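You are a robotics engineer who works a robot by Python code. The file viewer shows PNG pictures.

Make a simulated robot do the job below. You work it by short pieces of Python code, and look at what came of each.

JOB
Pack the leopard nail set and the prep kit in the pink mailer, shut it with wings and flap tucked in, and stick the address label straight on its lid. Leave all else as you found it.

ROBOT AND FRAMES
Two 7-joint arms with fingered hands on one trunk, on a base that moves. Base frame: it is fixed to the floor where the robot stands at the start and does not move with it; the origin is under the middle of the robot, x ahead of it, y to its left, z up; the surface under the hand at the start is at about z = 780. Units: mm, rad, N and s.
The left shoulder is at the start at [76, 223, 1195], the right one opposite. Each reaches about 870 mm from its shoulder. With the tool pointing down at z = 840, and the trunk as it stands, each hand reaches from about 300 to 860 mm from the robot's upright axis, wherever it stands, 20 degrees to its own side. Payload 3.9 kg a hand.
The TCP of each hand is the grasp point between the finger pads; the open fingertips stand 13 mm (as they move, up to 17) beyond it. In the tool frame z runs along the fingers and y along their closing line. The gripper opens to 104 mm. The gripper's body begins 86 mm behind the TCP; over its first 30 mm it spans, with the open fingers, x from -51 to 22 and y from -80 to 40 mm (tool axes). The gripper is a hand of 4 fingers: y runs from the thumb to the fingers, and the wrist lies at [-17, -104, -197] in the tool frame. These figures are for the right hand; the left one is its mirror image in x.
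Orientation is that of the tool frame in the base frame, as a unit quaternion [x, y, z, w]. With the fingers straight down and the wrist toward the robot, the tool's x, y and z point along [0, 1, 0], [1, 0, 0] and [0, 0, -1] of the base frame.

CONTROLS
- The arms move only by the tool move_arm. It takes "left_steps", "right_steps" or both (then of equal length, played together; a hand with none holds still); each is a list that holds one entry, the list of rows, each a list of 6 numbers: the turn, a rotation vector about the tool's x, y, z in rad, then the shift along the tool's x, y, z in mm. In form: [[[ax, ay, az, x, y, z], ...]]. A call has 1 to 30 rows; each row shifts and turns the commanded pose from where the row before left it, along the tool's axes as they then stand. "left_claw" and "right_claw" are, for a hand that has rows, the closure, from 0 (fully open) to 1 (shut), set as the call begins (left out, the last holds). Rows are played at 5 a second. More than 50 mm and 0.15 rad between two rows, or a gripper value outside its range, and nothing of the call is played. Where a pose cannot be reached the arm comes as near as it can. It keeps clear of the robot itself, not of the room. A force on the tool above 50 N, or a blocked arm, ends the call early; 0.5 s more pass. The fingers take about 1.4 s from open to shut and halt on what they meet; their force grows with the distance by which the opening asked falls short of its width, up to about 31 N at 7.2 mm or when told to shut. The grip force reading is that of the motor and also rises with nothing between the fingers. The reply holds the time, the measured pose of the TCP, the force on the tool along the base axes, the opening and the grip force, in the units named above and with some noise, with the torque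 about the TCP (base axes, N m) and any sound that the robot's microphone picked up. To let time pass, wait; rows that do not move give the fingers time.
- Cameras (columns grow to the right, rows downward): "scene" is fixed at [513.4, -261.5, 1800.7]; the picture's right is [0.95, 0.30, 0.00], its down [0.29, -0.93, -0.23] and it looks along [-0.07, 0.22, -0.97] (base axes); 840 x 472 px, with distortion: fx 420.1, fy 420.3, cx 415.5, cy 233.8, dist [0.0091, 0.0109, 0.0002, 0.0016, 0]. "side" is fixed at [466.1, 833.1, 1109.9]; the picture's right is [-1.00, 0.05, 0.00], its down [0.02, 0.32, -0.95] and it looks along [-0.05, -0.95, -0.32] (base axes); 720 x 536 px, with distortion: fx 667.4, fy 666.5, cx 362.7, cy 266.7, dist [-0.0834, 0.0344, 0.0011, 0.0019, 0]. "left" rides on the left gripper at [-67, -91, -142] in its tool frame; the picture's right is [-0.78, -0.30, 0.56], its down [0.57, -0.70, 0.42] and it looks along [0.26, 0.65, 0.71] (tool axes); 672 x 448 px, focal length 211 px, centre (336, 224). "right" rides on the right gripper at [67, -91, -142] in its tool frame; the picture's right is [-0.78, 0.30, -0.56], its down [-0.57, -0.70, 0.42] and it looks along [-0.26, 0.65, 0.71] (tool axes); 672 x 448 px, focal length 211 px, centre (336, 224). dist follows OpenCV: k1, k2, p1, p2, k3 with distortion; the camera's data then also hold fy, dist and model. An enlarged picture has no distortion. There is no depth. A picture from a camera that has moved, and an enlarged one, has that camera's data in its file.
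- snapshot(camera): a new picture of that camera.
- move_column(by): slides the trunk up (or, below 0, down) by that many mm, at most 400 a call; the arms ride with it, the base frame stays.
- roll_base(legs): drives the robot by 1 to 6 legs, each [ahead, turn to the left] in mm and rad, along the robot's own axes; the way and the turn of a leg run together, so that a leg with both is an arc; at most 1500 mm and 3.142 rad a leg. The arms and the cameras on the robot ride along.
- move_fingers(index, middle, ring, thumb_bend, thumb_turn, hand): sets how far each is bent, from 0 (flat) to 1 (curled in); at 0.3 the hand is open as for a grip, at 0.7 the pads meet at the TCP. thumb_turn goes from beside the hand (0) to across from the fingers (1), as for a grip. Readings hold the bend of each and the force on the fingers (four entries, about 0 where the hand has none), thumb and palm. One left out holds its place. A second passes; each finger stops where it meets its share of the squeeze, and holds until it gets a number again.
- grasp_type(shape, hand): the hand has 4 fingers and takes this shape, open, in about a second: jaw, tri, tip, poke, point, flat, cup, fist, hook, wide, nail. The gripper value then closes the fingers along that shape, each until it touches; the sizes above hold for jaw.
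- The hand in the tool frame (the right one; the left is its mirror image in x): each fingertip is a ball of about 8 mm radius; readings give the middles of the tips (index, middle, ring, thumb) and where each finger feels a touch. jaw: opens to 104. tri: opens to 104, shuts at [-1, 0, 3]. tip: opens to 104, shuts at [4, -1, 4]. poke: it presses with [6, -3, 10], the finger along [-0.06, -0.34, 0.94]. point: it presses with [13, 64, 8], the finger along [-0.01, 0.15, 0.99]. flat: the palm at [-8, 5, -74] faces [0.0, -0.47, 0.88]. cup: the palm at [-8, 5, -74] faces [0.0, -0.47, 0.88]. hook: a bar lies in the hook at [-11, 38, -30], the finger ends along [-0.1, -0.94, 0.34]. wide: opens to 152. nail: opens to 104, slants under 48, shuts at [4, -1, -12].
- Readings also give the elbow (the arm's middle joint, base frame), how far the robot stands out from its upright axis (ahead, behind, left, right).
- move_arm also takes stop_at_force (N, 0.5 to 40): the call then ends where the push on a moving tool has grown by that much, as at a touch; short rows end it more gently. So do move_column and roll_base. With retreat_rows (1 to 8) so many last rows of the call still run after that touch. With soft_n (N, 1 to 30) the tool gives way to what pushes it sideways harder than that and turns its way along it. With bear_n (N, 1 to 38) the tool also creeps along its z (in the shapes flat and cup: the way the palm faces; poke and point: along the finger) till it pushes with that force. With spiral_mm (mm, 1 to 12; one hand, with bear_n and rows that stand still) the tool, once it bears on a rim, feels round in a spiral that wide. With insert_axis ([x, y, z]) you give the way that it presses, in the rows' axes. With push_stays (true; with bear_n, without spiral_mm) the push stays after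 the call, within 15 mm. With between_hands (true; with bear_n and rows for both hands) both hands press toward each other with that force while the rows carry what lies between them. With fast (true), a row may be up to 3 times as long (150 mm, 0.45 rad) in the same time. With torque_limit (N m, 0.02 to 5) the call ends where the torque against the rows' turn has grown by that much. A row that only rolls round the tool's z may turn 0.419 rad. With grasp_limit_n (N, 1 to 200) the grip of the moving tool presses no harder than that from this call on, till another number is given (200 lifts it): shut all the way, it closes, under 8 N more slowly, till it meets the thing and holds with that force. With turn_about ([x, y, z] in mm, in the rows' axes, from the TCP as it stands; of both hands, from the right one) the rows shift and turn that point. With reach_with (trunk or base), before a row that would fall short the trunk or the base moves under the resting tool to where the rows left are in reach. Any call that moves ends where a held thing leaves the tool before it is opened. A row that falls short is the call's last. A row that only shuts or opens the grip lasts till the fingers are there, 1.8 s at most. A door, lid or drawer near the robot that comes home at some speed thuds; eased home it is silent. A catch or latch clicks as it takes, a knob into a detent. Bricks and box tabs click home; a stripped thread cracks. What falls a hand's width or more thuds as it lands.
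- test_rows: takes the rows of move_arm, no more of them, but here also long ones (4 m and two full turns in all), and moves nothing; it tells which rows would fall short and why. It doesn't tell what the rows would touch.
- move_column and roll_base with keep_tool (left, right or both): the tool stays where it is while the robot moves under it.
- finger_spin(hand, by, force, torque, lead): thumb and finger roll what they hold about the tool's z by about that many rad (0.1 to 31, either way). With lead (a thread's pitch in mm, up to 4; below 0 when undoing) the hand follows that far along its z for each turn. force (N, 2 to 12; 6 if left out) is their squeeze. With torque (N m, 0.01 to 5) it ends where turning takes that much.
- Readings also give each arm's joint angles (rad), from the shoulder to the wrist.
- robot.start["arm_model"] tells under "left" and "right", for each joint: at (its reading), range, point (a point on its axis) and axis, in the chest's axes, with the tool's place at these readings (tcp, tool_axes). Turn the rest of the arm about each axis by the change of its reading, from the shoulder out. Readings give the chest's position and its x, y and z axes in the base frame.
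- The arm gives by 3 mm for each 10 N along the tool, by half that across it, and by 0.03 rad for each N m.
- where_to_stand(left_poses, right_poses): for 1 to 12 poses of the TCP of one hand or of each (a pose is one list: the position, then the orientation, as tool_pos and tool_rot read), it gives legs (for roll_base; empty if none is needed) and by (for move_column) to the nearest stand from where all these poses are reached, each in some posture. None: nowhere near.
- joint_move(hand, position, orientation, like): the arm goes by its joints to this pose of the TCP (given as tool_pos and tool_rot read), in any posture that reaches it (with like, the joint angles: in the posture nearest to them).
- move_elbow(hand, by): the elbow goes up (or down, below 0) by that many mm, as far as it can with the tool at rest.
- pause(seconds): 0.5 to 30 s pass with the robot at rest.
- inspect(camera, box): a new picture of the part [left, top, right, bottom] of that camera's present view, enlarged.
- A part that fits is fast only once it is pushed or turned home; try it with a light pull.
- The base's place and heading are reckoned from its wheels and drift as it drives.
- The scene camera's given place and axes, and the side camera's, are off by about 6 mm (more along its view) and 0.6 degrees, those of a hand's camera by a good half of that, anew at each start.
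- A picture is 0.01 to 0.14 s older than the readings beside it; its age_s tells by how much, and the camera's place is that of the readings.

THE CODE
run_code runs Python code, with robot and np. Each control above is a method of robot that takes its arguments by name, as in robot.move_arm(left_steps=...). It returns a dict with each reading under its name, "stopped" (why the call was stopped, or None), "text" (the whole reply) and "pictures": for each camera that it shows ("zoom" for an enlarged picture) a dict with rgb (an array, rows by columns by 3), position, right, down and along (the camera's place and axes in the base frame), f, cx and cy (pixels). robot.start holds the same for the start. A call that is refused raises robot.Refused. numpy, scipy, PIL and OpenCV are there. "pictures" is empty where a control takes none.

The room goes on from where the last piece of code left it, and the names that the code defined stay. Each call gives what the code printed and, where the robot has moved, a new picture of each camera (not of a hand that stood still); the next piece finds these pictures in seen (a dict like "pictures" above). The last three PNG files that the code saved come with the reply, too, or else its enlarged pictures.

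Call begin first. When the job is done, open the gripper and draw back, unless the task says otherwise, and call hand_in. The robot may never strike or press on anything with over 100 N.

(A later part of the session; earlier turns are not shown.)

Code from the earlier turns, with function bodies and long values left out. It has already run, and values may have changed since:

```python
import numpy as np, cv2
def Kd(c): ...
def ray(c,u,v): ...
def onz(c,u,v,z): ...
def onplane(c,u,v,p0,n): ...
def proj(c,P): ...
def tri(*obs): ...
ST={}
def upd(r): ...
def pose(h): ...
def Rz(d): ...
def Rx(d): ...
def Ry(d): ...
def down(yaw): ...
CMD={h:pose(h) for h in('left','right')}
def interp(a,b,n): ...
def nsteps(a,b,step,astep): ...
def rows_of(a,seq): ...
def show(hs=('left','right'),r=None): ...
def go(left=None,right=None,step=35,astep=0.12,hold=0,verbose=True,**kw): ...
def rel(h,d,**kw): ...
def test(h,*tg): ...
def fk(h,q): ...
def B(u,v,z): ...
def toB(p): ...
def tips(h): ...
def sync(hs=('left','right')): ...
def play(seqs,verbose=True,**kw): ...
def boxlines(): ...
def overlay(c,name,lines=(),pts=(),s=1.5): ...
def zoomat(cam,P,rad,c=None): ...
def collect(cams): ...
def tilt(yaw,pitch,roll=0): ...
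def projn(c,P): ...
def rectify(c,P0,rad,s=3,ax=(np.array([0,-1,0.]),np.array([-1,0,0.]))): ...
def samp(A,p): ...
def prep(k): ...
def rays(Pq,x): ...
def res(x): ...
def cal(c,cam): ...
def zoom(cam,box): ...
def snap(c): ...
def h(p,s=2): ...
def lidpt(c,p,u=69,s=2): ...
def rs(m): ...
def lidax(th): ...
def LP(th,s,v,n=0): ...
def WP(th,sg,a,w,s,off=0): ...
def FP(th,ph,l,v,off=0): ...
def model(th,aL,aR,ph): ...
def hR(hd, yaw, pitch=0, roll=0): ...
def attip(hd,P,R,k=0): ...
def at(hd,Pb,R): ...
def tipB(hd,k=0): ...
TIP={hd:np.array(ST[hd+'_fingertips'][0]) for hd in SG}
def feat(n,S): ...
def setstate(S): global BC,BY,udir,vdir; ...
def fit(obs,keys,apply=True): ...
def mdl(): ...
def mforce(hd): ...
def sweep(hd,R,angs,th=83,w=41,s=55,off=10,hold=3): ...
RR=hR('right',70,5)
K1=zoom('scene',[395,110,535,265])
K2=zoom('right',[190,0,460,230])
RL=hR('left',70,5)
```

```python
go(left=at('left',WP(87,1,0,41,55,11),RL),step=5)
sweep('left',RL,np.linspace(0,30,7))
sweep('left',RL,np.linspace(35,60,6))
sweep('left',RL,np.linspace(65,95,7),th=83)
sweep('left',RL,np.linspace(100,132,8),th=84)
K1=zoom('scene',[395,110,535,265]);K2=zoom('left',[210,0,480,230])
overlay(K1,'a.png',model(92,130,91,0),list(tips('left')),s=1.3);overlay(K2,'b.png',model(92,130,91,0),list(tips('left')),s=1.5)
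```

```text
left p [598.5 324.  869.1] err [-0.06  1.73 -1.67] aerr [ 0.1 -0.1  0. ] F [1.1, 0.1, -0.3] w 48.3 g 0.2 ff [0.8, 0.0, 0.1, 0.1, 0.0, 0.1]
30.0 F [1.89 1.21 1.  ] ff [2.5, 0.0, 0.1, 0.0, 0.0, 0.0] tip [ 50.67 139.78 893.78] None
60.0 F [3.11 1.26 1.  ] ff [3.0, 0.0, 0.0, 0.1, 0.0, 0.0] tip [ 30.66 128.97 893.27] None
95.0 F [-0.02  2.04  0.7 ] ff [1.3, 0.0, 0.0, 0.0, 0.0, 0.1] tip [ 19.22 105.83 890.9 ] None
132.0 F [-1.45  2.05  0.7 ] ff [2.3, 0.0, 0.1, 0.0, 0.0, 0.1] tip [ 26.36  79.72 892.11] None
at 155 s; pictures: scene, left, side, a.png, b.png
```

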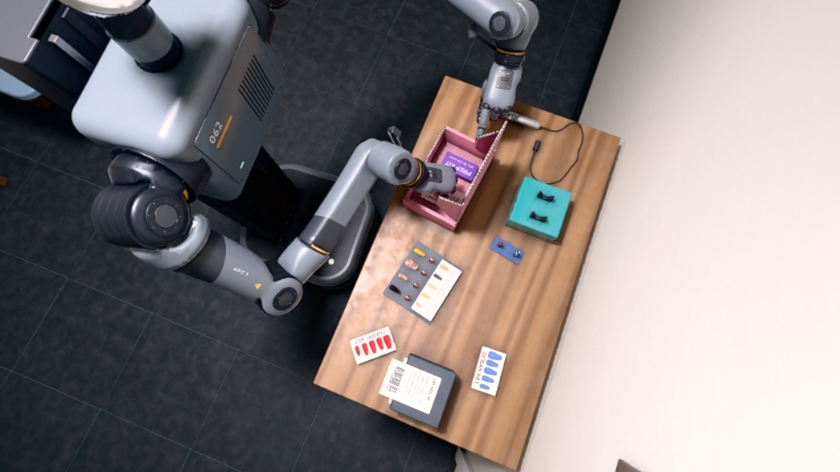

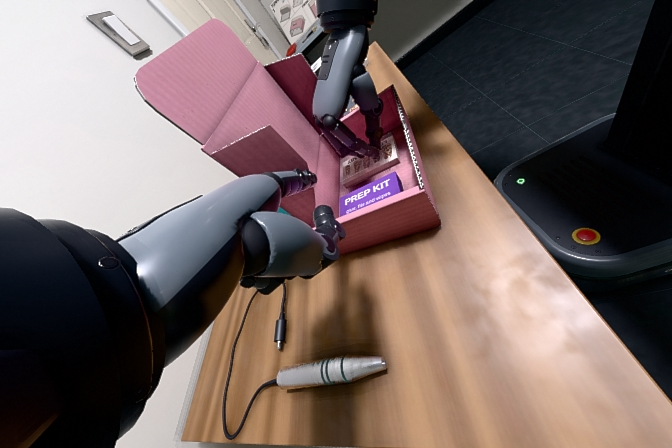

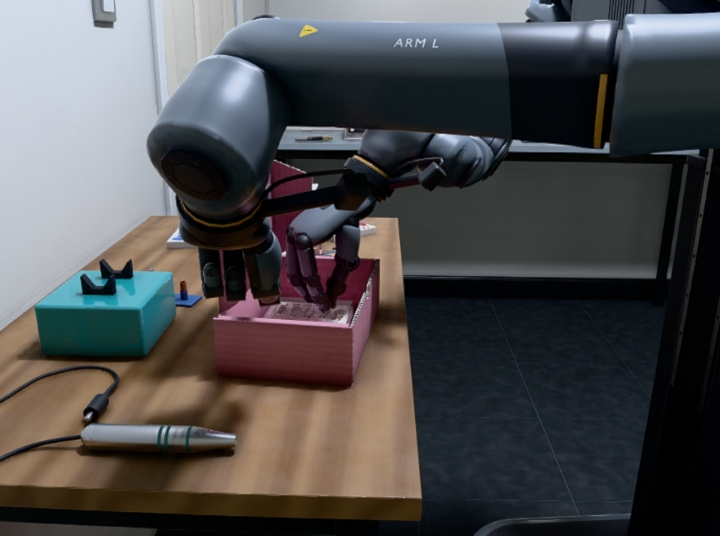

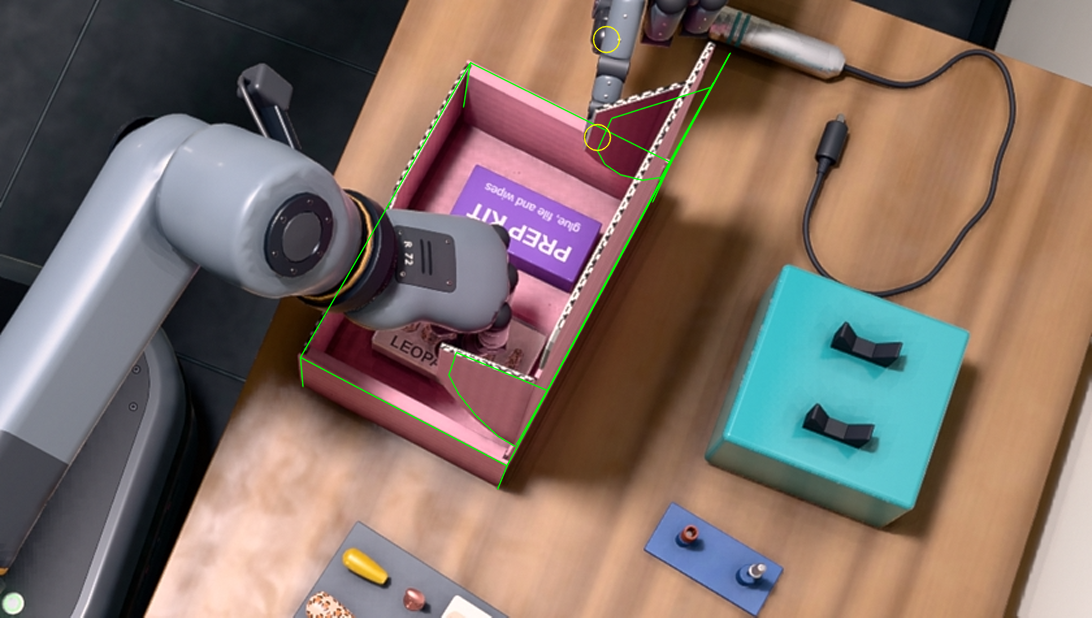

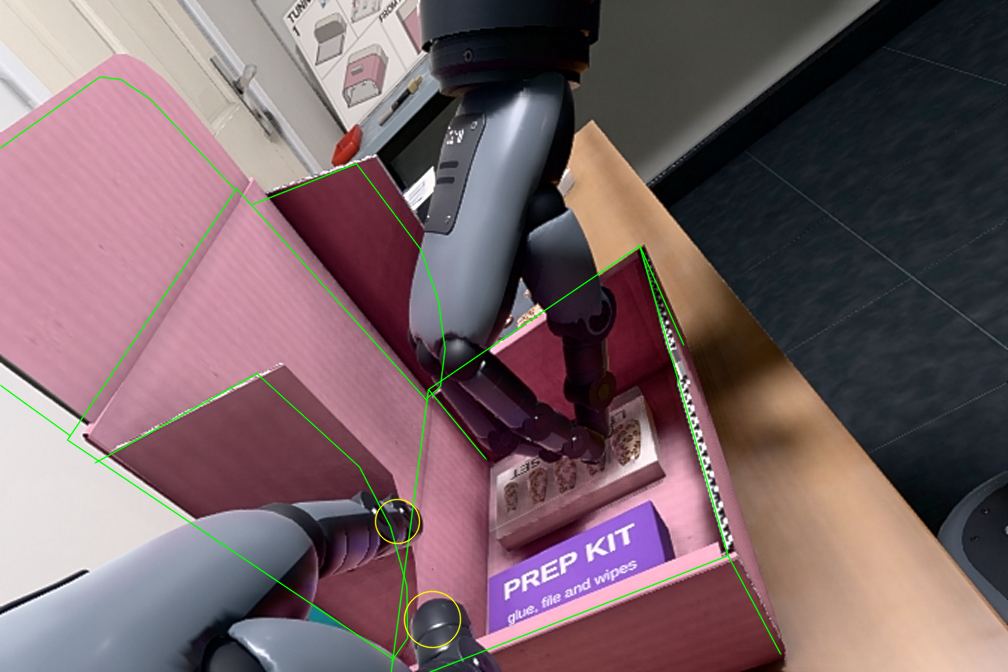

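```python
fit([(K1,1.3,{'NL':(470,62),'NR':(301,359),'wLtip':(593,113),'lidTR':(537,381),'wRtip':(441,348)}),(K2,1.5,{'NL':(733,565),'NR':(641,245),'lidTR':(252,177),'wRtip':(374,158),'lidTL':(85,434),'wLtip':(281,366)})],['x','y','yaw','th','aR','aL'])
sweep('left',RL,np.linspace(128,60,8),th=86,off=14)
go(left=at('left',(15,165,905),RL),step=10,hold=3)
K1=zoom('scene',[395,110,535,265]);K2=zoom('left',[210,0,480,230])
overlay(K1,'a.png',model(90,90,91,0),list(tips('left')),s=1.3);overlay(K2,'b.png',model(90,90,91,0),list(tips('left')),s=1.5)
```

```text
{'x': np.float64(491.9), 'y': np.float64(110.4), 'yaw': np.float64(-11.6), 'th': np.float64(87.9), 'aR': np.float64(89.8), 'aL': np.float64(129.7)} res 3.7
60.0 F [-0.35  0.23  0.  ] ff [0.0, 0.0, 0.0, 0.1, 0.0, 0.0] tip [ 35.44 132.53 895.58] None
left p [541.8 362.  875.6] err [-0.69  0.76 -0.67] aerr [-0.1  0.  -0.1] F [0.5, 0.2, 0.1] w 50.8 g 0.0 ff [0.1, 0.0, 0.0, 0.0, 0.1, 0.0]
at 159 s; pictures: scene, left, side, a.png, b.png
```

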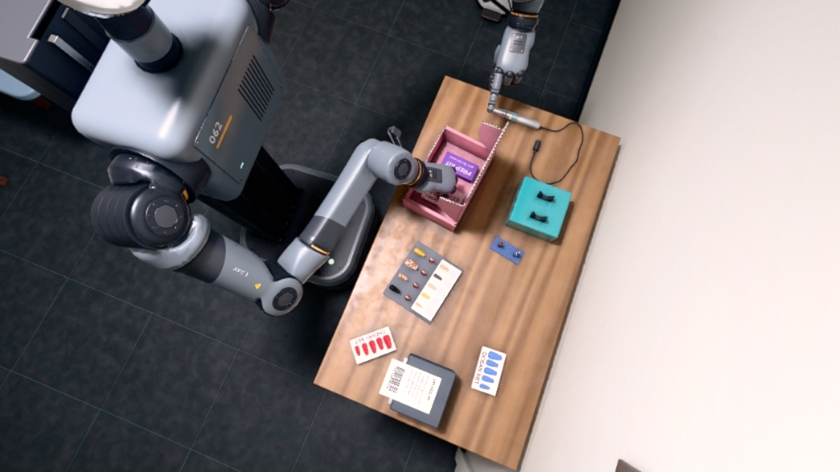

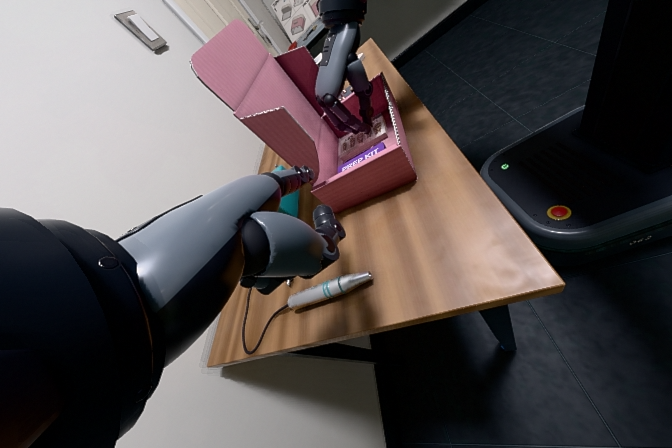

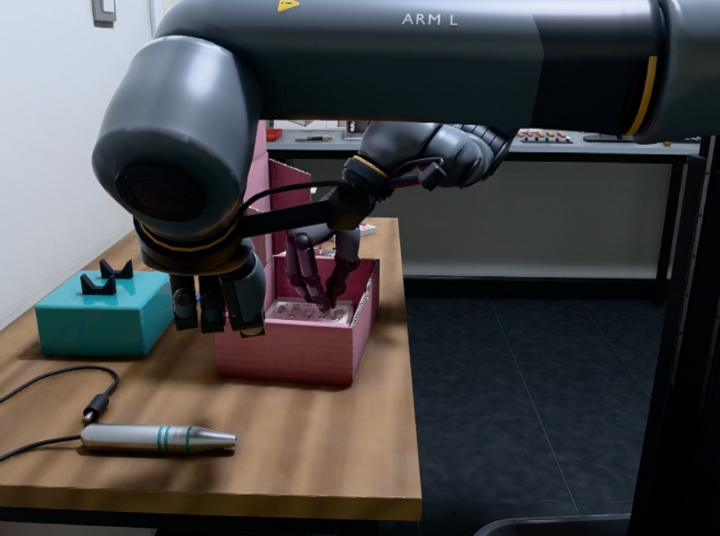

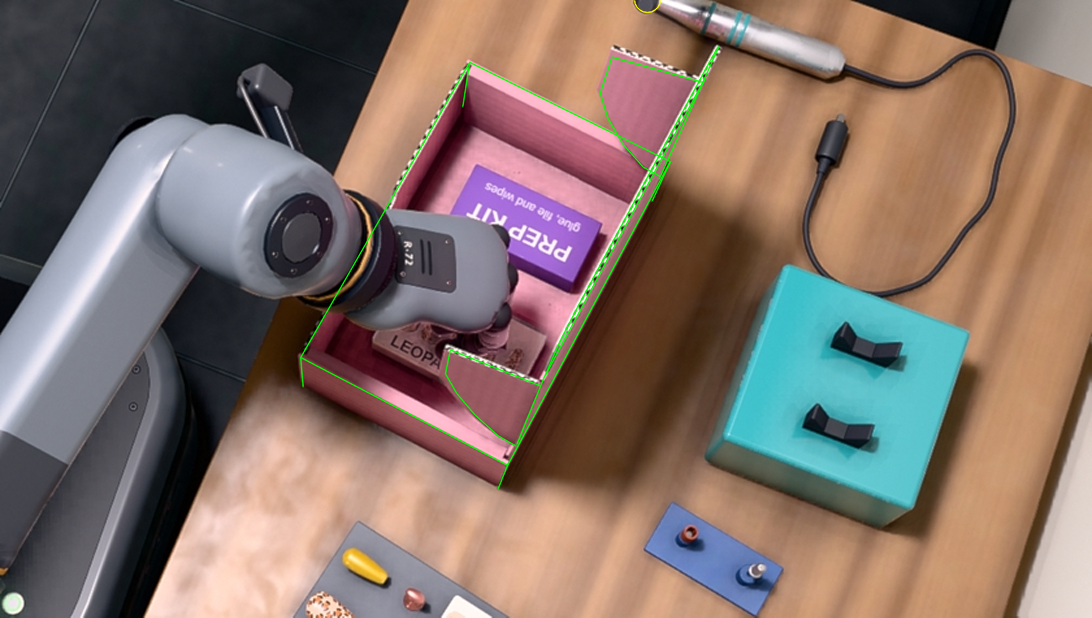

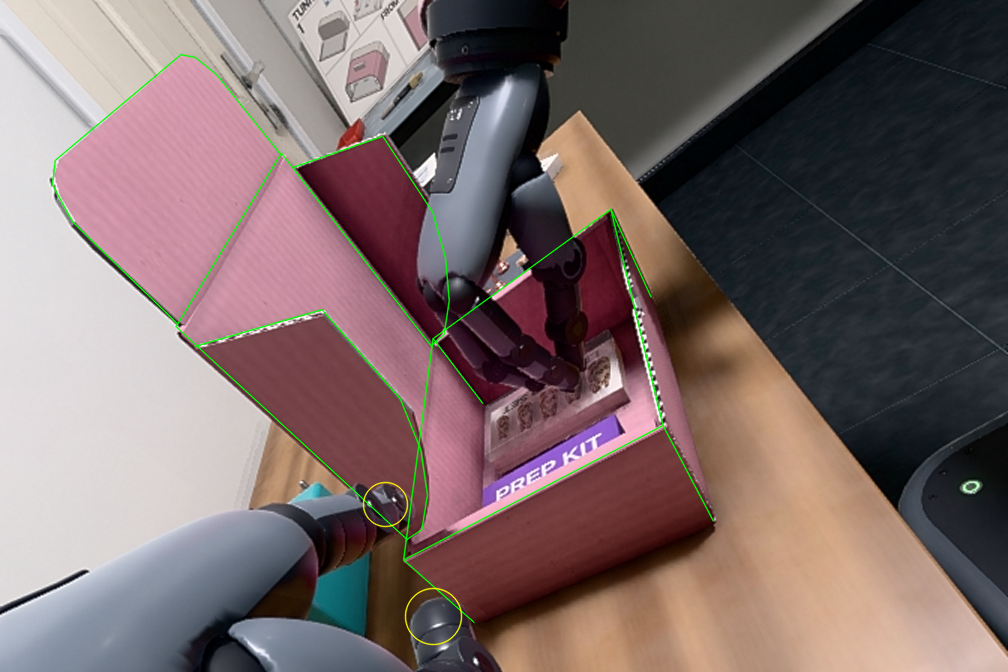

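```python
go(left=at('left',WP(86,1,80,41,55,14),RL),step=10)
sweep('left',RL,np.linspace(85,138,11),th=84)
sweep('left',RL,np.linspace(130,70,7),th=86,off=14)
go(left=at('left',(10,165,910),RL),step=12)
sync()
go(right=(CMD['right'][0]+[0,0,25],None),step=8)
go(right=(B(-40,-30,940),None),step=25)
go(right=(B(-110,-120,990),hR('right',25)),left=(B(-90,170,990),hR('left',20)),hold=2)
sync()
L1=zoom('scene',[395,110,535,265]);L2=zoomat('left',B(20,0,900),130);L3=zoomat('right',B(20,0,900),130)
for c,n in((L1,'a.png'),(L2,'b.png'),(L3,'c.png')): overlay(c,n,model(90,90,90,0),s=1.5)
```

```text
left p [546.5 314.2 866.4] err [ 1.28  1.07 -1.09] aerr [-0.1  0.  -0.1] F [0.0, -0.4, -0.9] w 50.8 g 0.0 ff [0.0, 0.1, 0.0, 0.0, 0.0, 0.0]
138.0 F [-0.44  1.65  0.2 ] ff [2.2, 0.1, 0.0, 0.0, 0.0, 0.0] tip [ 27.65  77.7  890.52] None
70.0 F [ 0.84 -0.13  0.6 ] ff [0.0, 0.0, 0.0, 0.0, 0.1, 0.1] tip [ 30.3  123.5  899.52] None
left p [538.  363.  879.6] err [ 0.41  0.76 -1.67] aerr [-0.3 -0.1 -0.2] F [0.6, -0.7, 0.3] w 51.0 g 0.0 ff [0.0, 0.0, 0.0, 0.0, 0.0, 0.1]
right p [468.5  83.7 834.9] err [-0.5  1.2 -5.8] aerr [-0.2  0.3 -0.2] F [-0.5, 0.3, 0.5] w 0.0 g 12.5 ff [0.0, 0.0, 0.0, 0.1, 0.0, 0.0]
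right p [447.9  89.5 935. ] err [ 1.24  0.5  -5.  ] aerr [-0.2  0.3 -0.2] F [0.9, -1.1, -0.4] w 0.0 g 12.2 ff [0.0, 0.0, 0.1, 0.0, 0.0, 0.1]
left p [438.3 294.7 990.4] err [ 0.56 -0.27  0.4 ] aerr [-0.2  0.  -0. ] F [0.0, 0.1, 0.4] w 51.0 g 0.0 ff [0.0, 0.0, 0.1, 0.1, 0.0, 0.0]
right p [361.6  15.8 983.4] err [ 1.56  0.95 -6.6 ] aerr [-0.3  0.1  0.2] F [-0.3, 0.1, 0.1] w 0.0 g 12.0 ff [0.0, 0.0, 0.0, 0.0, 0.1, 0.0]
at 174 s; pictures: scene, right, left, side, a.png, b.png, c.png
```

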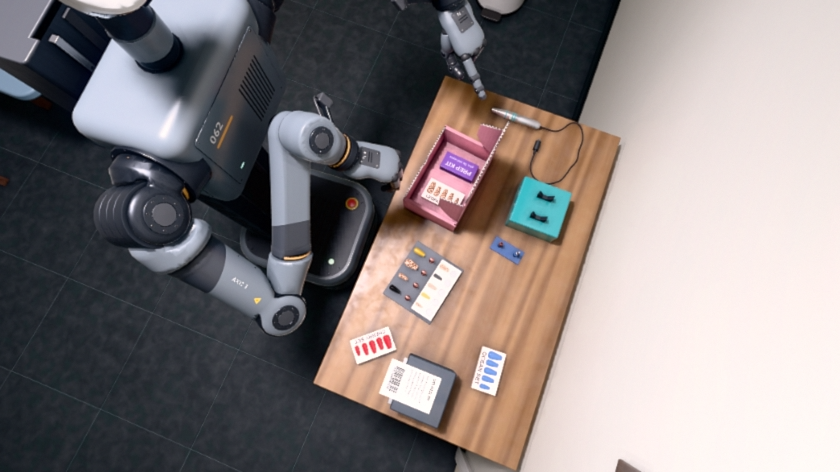

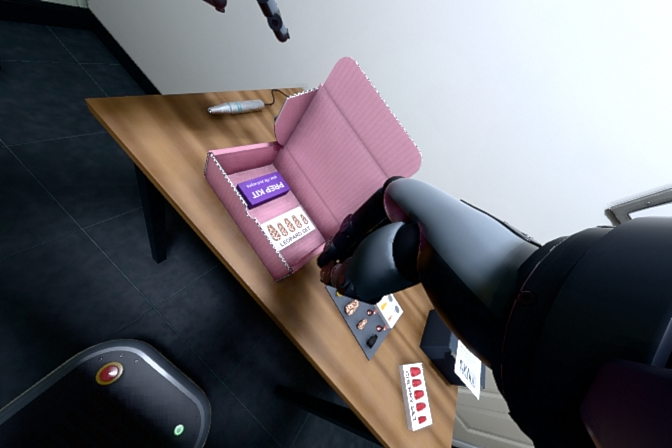

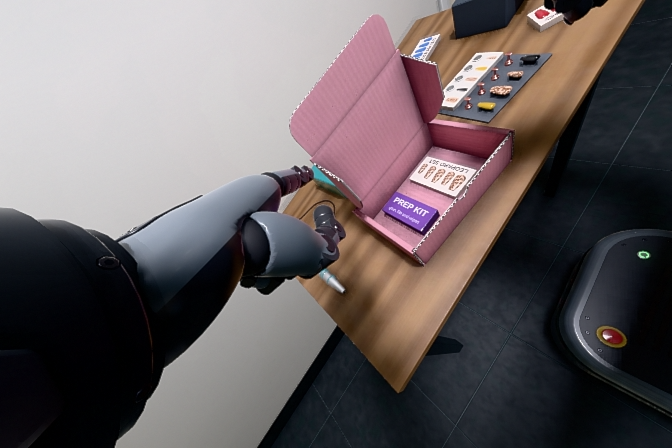

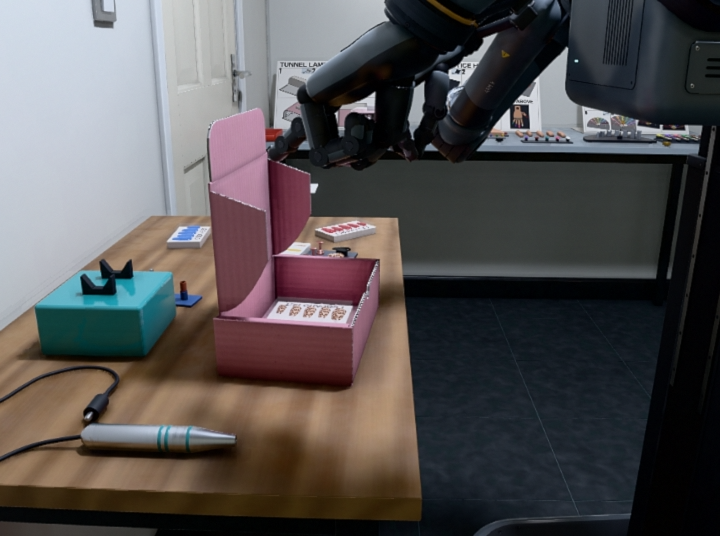

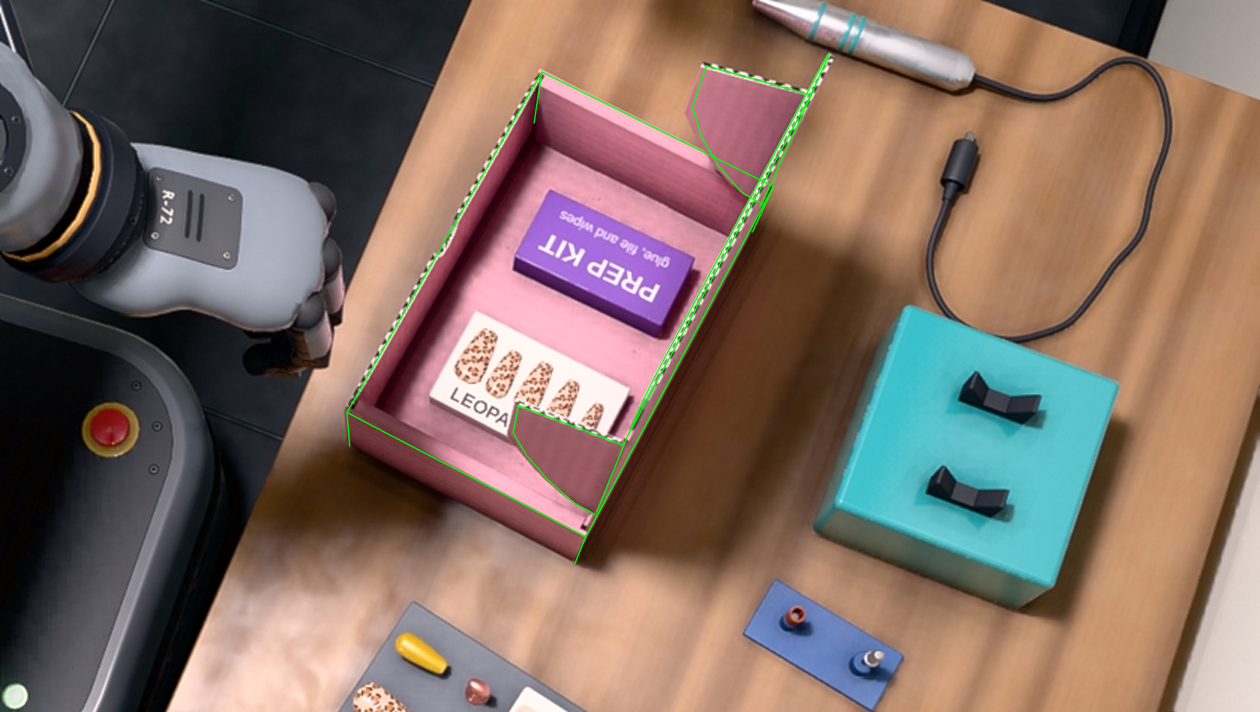

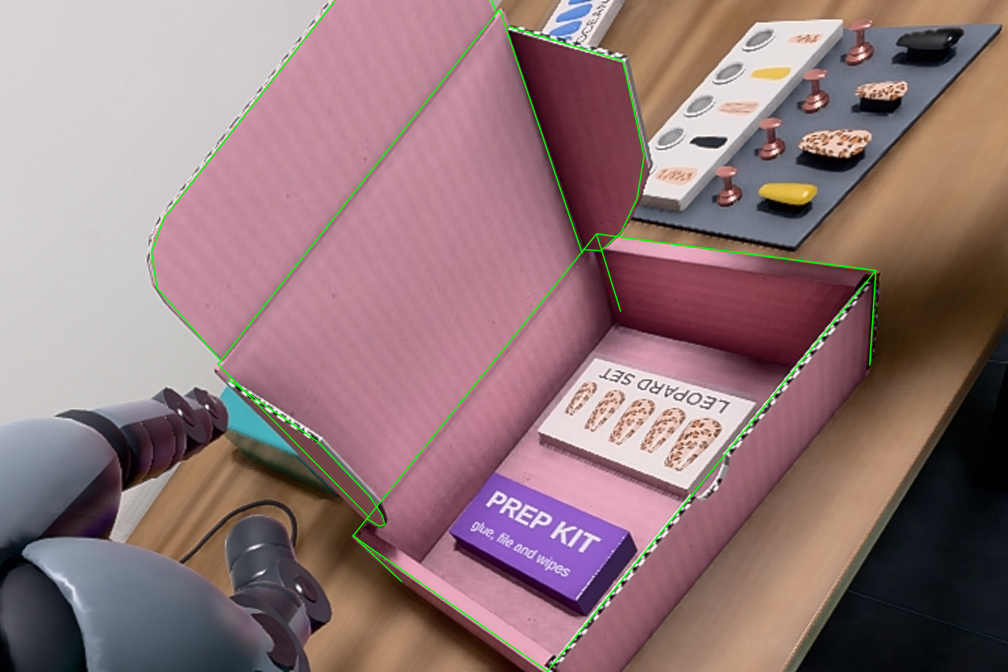

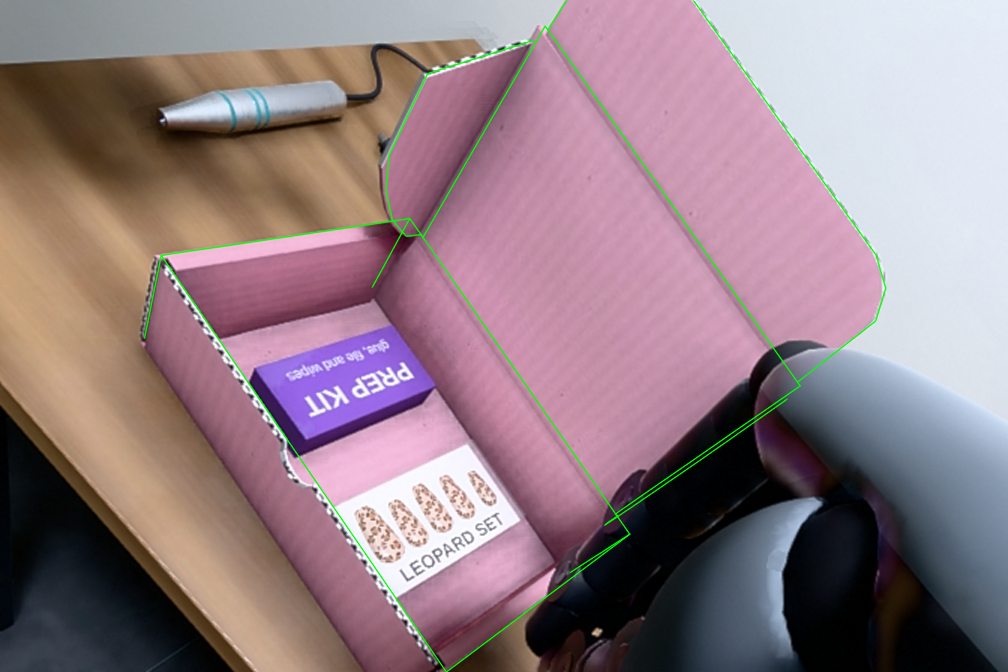

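```python
setstate(dict(th=90,aL=90,aR=90,x=491.7))
upd(robot.grasp_type(shape='jaw',hand='left'));upd(robot.pause(seconds=1.5))
go(left=(CMD['left'][0],None),left_claw=0.45,hold=6)
VB=35
def pin(th,ph,pitch,l=33,v=None):
    R=hR('left',0,pitch); return (B(*FP(th,ph,l,VB if v is None else v,0.5))-R@np.array([0,0,3.]),R)
path=[(B(20,VB,1080),hR('left',0,30)),pin(90,0,30),pin(90,25,60),pin(92,60,68),pin(95,100,75)]
test('left',*path)
test('right',(B(-40,-45,940),hR('right',60)),(B(-25,-40,816),hR('right',60)))
sc=snap('scene');print('teal',[toB(onz(sc,*p,840)) for p in[(525,177),(507,219),(573,192),(558,237)]],'stand',[toB(onz(sc,*p,783)) for p in[(497,236),(490,250),(519,264)]])
print(tri((sc,525,177),(snap('side'),147,305)),tri((sc,507,219),(snap('side'),173,273)))
```

```text
left p [438.4 294.6 990.3] err [0.1 0.  0. ] aerr [0. 0. 0.] F [-0.3, 0.3, 1.1] w 58.7 g 0.0 ff [0.0, 0.0, 0.0, 0.1, 0.0, 0.1]
left hand would fall short: row 1, 2, 3, 4, 5 (row 1: joint 2, 4 at its end (1 is at the shoulder); short by 167.0 mm and 0.541 rad; another posture of the arm reaches the last pose; with reach_with the robot looks for a place from which the rows are in reach)
left fingertips at the last pose, as now bent (base frame): [[554.0, 123.0, 1012.0], [558.0, 144.0, 1012.0], [558.0, 166.0, 1012.0], [536.0, 137.0, 941.0]]
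every row is in reach
right fingertips at the last pose, as now bent (base frame): [[456.0, 82.0, 814.0], [468.0, 69.0, 815.0], [484.0, 58.0, 818.0], [456.0, 70.0, 816.0]]
teal [array([162.38,  82.81, 840.  ]), array([169.79, -33.27, 840.  ]), array([280.19, 103.11, 840.  ]), array([294.11, -15.65, 840.  ])] stand [array([171.2 , -65.29, 783.  ]), array([ 171.54, -105.5 ,  783.  ]), array([ 249.54, -102.94,  783.  ])]
(array([663.9 , 157.36, 841.55]), [3.3, 3.3]) (array([654.34,  45.09, 837.74]), [2.6, 2.6])
at 179 s; pictures: scene, left, side
```

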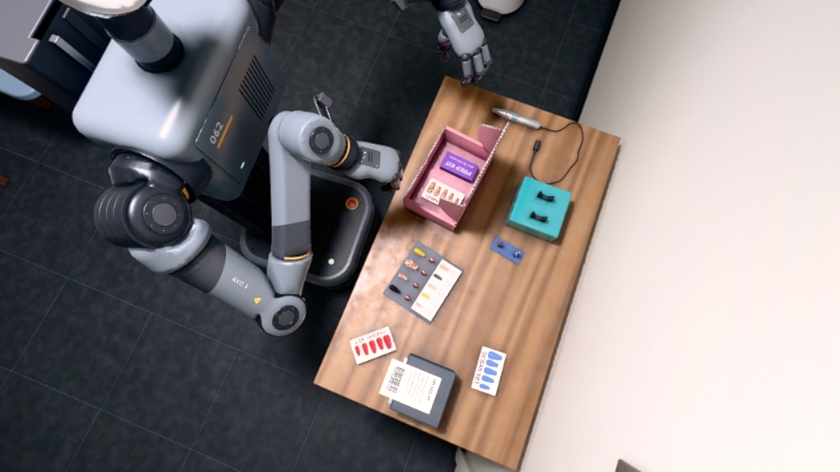

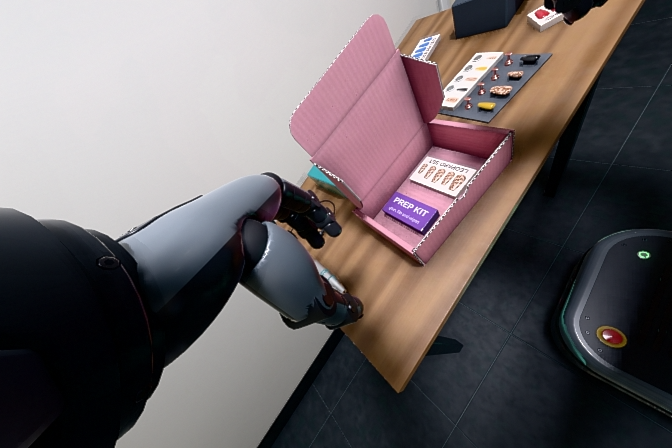

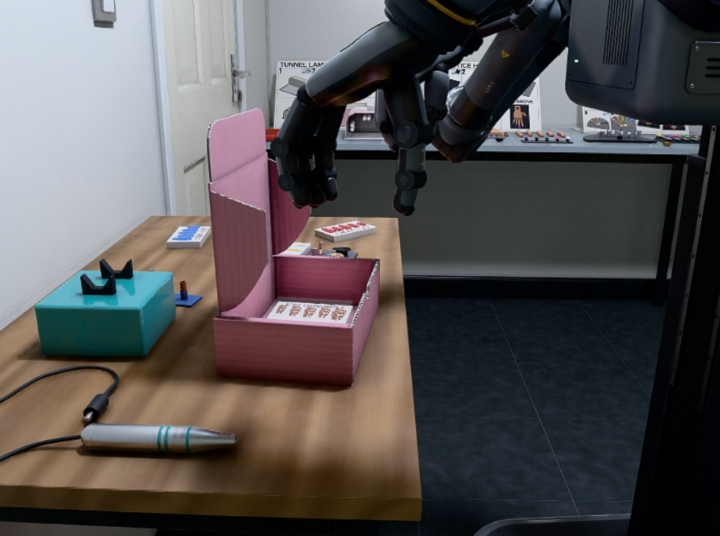

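```python
go(right=(B(-70,-200,990),hR('right',50)))
r=upd(robot.move_column(by=150));print(r['stopped'],r['chest position'])
sync()
path=[(B(-20,120,1100),hR('left',10,15)),(B(45,VB,1075),hR('left',0,30)),pin(90,0,30),pin(90,25,60),pin(92,60,68),pin(95,100,75)]
test('left',*path)
test('right',(B(-40,-45,990),hR('right',60)),(B(-25,-40,816),hR('right',60)))
```

```text
>> right hand out of reach, approached as far as the arm can: row 3 (row 3: the arm would meet the robot's body; short by 12.0 mm and 0.052 rad)
right p [373.3 -39.6 987.5] err [0. 0. 0.] aerr [0. 0. 0.] F [0.1, -0.4, -0.3] w 0.0 g 11.4 ff [0.0, 0.1, 0.0, 0.0, 0.1, 0.0]
None [1.5, 0.4, 1343.7]
every row is in reach
left fingertips at the last pose, as now bent (base frame): [[554.0, 124.0, 1012.0], [558.0, 145.0, 1012.0], [558.0, 167.0, 1013.0], [536.0, 138.0, 941.0]]
every row is in reach
right fingertips at the last pose, as now bent (base frame): [[457.0, 84.0, 812.0], [469.0, 71.0, 813.0], [485.0, 60.0, 816.0], [457.0, 72.0, 814.0]]
at 183 s; pictures: scene, right, left, side
```

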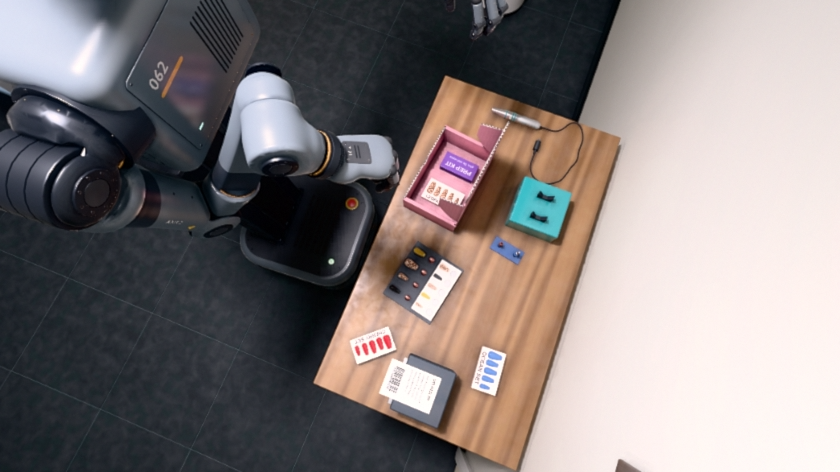

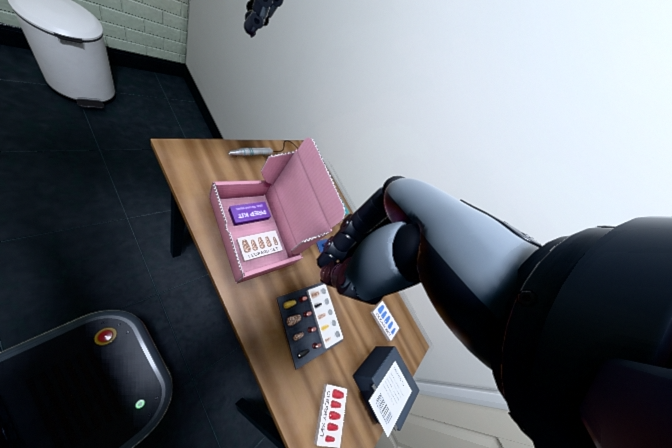

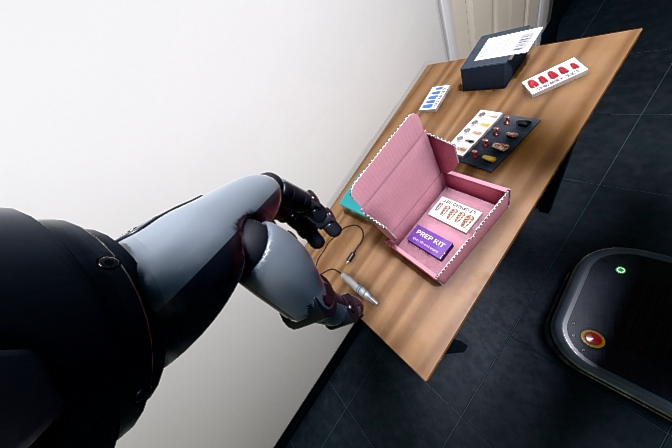

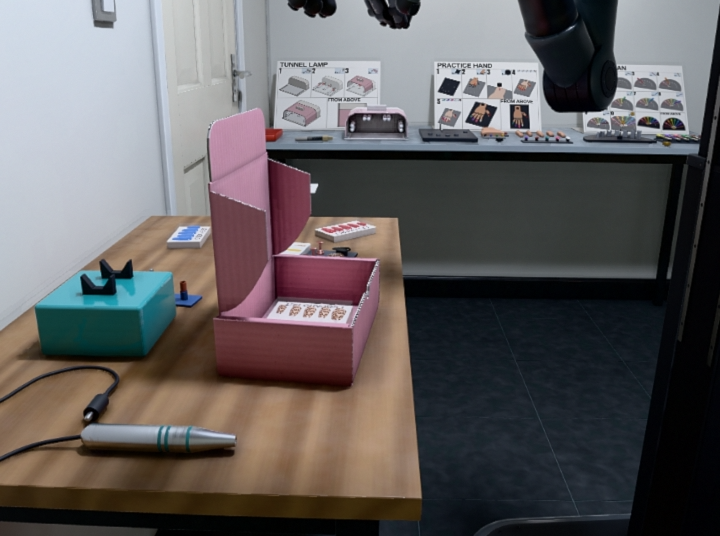

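```python
go(right=(B(-45,-45,990),hR('right',60)))
go(right=(B(-25,-40,900),None),step=25)
go(right=(B(-22,-40,832),None),step=20)
go(right=(B(-22,-40,806),None),step=4,stop_at_force=3)
go(right=(CMD['right'][0],None),hold=3,bear_n=10,push_stays=True)
go(left=(B(-20,120,1100),hR('left',10,15)))
go(left=(B(55,VB,1075),hR('left',0,30)))
go(left=(B(66,VB,1040),hR('left',0,30)),step=15)
go(left=pin(90,0,30),step=8,stop_at_force=3)
print([tipB('left',k) for k in range(4)])
overlay(zoom('side',[150,20,450,280]),'a.png',mdl(),list(tips('left')),s=1.3)
```

```text
right p [438.5  73.6 990.2] err [-0.1  -1.71  0.2 ] aerr [-0.1 -0.1 -0. ] F [0.1, 0.3, 0.0] w 0.0 g 11.7 ff [0.0, 0.1, 0.1, 0.0, 0.1, 0.1]
right p [459.3  77.1 900.8] err [0.11 0.9  0.8 ] aerr [-0.2 -0.2  0.1] F [0.9, 0.7, -0.1] w 0.0 g 12.1 ff [0.1, 0.0, 0.0, 0.1, 0.0, 0.0]
right p [464.1  76.  831.2] err [ 1.97  0.4  -0.8 ] aerr [-0.2 -0.2  0.1] F [0.5, -0.2, 0.6] w 0.0 g 12.2 ff [0.0, 0.0, 0.0, 0.0, 0.0, 0.0]
right p [462.2  77.1 815.4] err [0. 0. 0.] aerr [0. 0. 0.] F [-0.8, 0.4, 0.0] w 0.0 g 12.4 ff [0.0, 0.1, 0.0, 0.0, 0.0, 0.0]
STOPPED stopped in row 6 (right hand): the force on the tool changed by as much as was asked; the commanded pose now lies on the row's line, as far along as the tool got
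right p [462.4  77.2 815.1] err [0. 0. 0.] aerr [0. 0. 0.] F [-0.2, -2.3, 9.9] w 0.0 g 11.7 ff [0.1, 0.0, 0.0, 0.0, 0.0, 0.0]
left p [ 495.5  233.5 1100.6] err [-0.65  1.55  0.6 ] aerr [-0.4 -0.1 -0.1] F [-0.1, 0.4, 0.1] w 58.7 g 0.1 ff [0.0, 0.1, 0.0, 0.0, 0.0, 0.1]
left p [ 550.   134.6 1074.8] err [-2.6   0.95 -0.2 ] aerr [ 0.  -0.1 -0.1] F [1.5, -0.3, -0.3] w 58.7 g 0.1 ff [0.0, 0.1, 0.1, 0.0, 0.1, 0.0]
left p [ 563.5  131.8 1040.7] err [0.13 0.35 0.7 ] aerr [ 0.  -0.1 -0.2] F [-0.1, -0.4, -0.3] w 58.7 g 0.0 ff [0.1, 0.0, 0.1, 0.0, 0.0, 0.0]
left p [ 564.6  133.  1017.7] err [-0.73  1.95  2.6 ] aerr [ 0.  -0.1 -0.2] F [0.1, 0.1, -0.4] w 58.7 g 0.1 ff [0.0, 0.0, 0.1, 0.0, 0.0, 0.1]
[array([ 101.18,   26.63, 1032.84]), array([ 100.48,   47.74, 1032.41]), array([  97.87,   69.54, 1035.26]), array([ 36.62,  36.69, 995.54])]
at 198 s; pictures: scene, right, left, side, a.png
```

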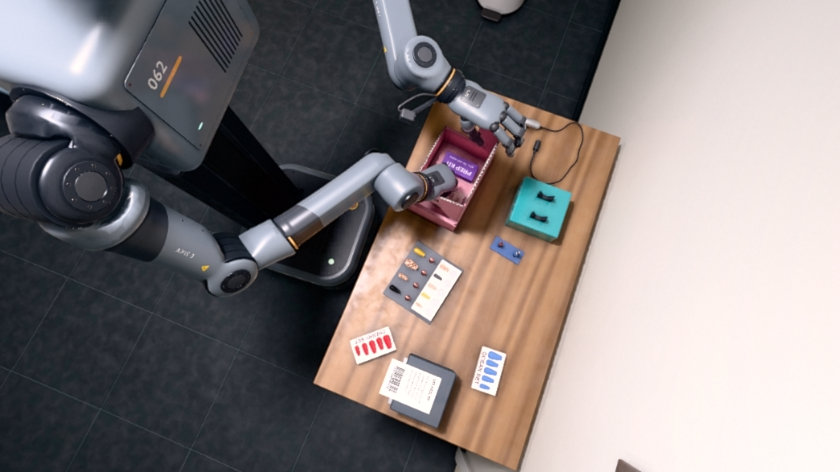

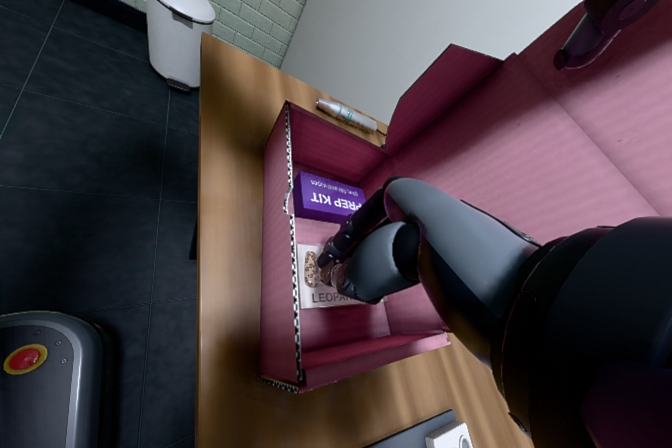

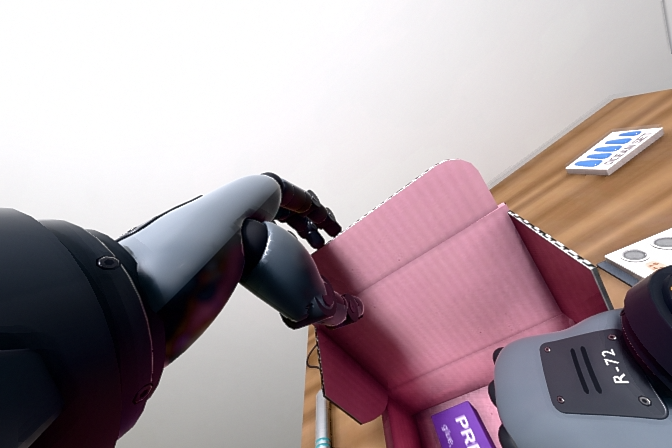

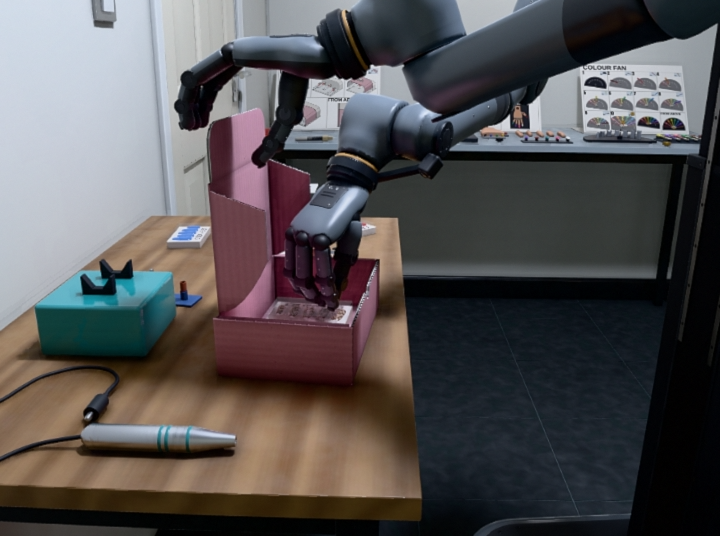

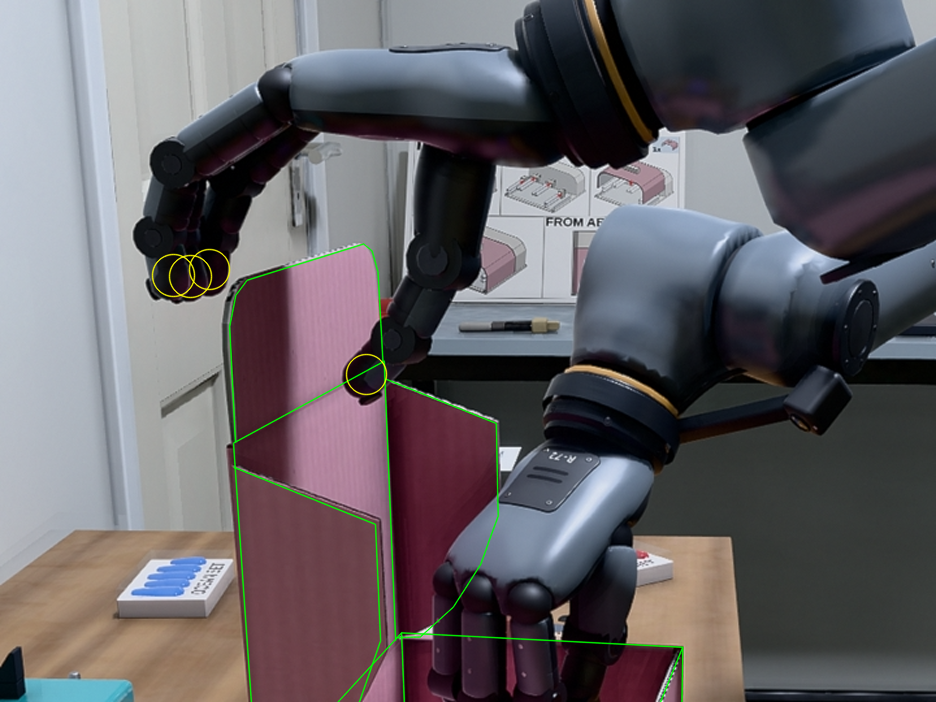

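```python
go(left=pin(90,0,30,l=30),step=5)
go(left=pin(90,0,30,l=30),left_claw=1.0,grasp_limit_n=16,hold=7)
print([tipB('left',k) for k in range(4)],mforce('left'))
overlay(zoom('side',[150,20,450,280]),'a.png',mdl(),list(tips('left')),s=1.3)
play({'left':[pin(90,ph,p,l=31) for ph,p in zip(np.linspace(0,25,9),np.linspace(30,56,9))]+[pin(90,25,56,l=31)]*3},stop_at_force=14)
print([tipB('left',k) for k in range(4)],mforce('left'),mforce('right'))
overlay(zoom('side',[150,20,450,280]),'b.png',model(90,90,90,25),list(tips('left')),s=1.3)
```

```text
left p [ 564.8  133.4 1014.8] err [-0.53  2.35  2.7 ] aerr [ 0.  -0.1 -0.2] F [-0.3, 0.6, 0.0] w 58.7 g 0.1 ff [0.0, 0.1, 0.0, 0.0, 0.1, 0.1]
left p [ 564.   133.5 1014.3] err [-1.33  2.45  2.2 ] aerr [ 0.   0.3 -0.4] F [-1.5, -0.5, 0.2] w 0.0 g 16.4 ff [9.6, 1.3, 4.0, 0.0, 16.5, 0.1]
[array([  70.45,   29.71, 1011.8 ]), array([  70.32,   47.31, 1013.84]), array([  70.78,   66.41, 1015.06]), array([  56.76,   37.09, 1005.82])] [-1.37 -0.79  0.2 ]
left p [ 551.5  135.5 1010.6] err [0.01 1.62 1.12] aerr [-0.1  0.6 -0.3] F [-1.7, 0.0, -0.2] w 0.0 g 16.5 ff [10.0, 0.9, 4.7, 0.0, 18.3, 0.0]
[array([  58.48,   29.17, 1010.24]), array([  57.45,   46.78, 1011.92]), array([  57.32,   65.88, 1013.1 ]), array([ 48.73,  37.57, 998.13])] [-1.67 -0.34 -0.2 ] [ 1.69  0.24 10.4 ]
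at 205 s; pictures: scene, left, side, a.png, b.png
```

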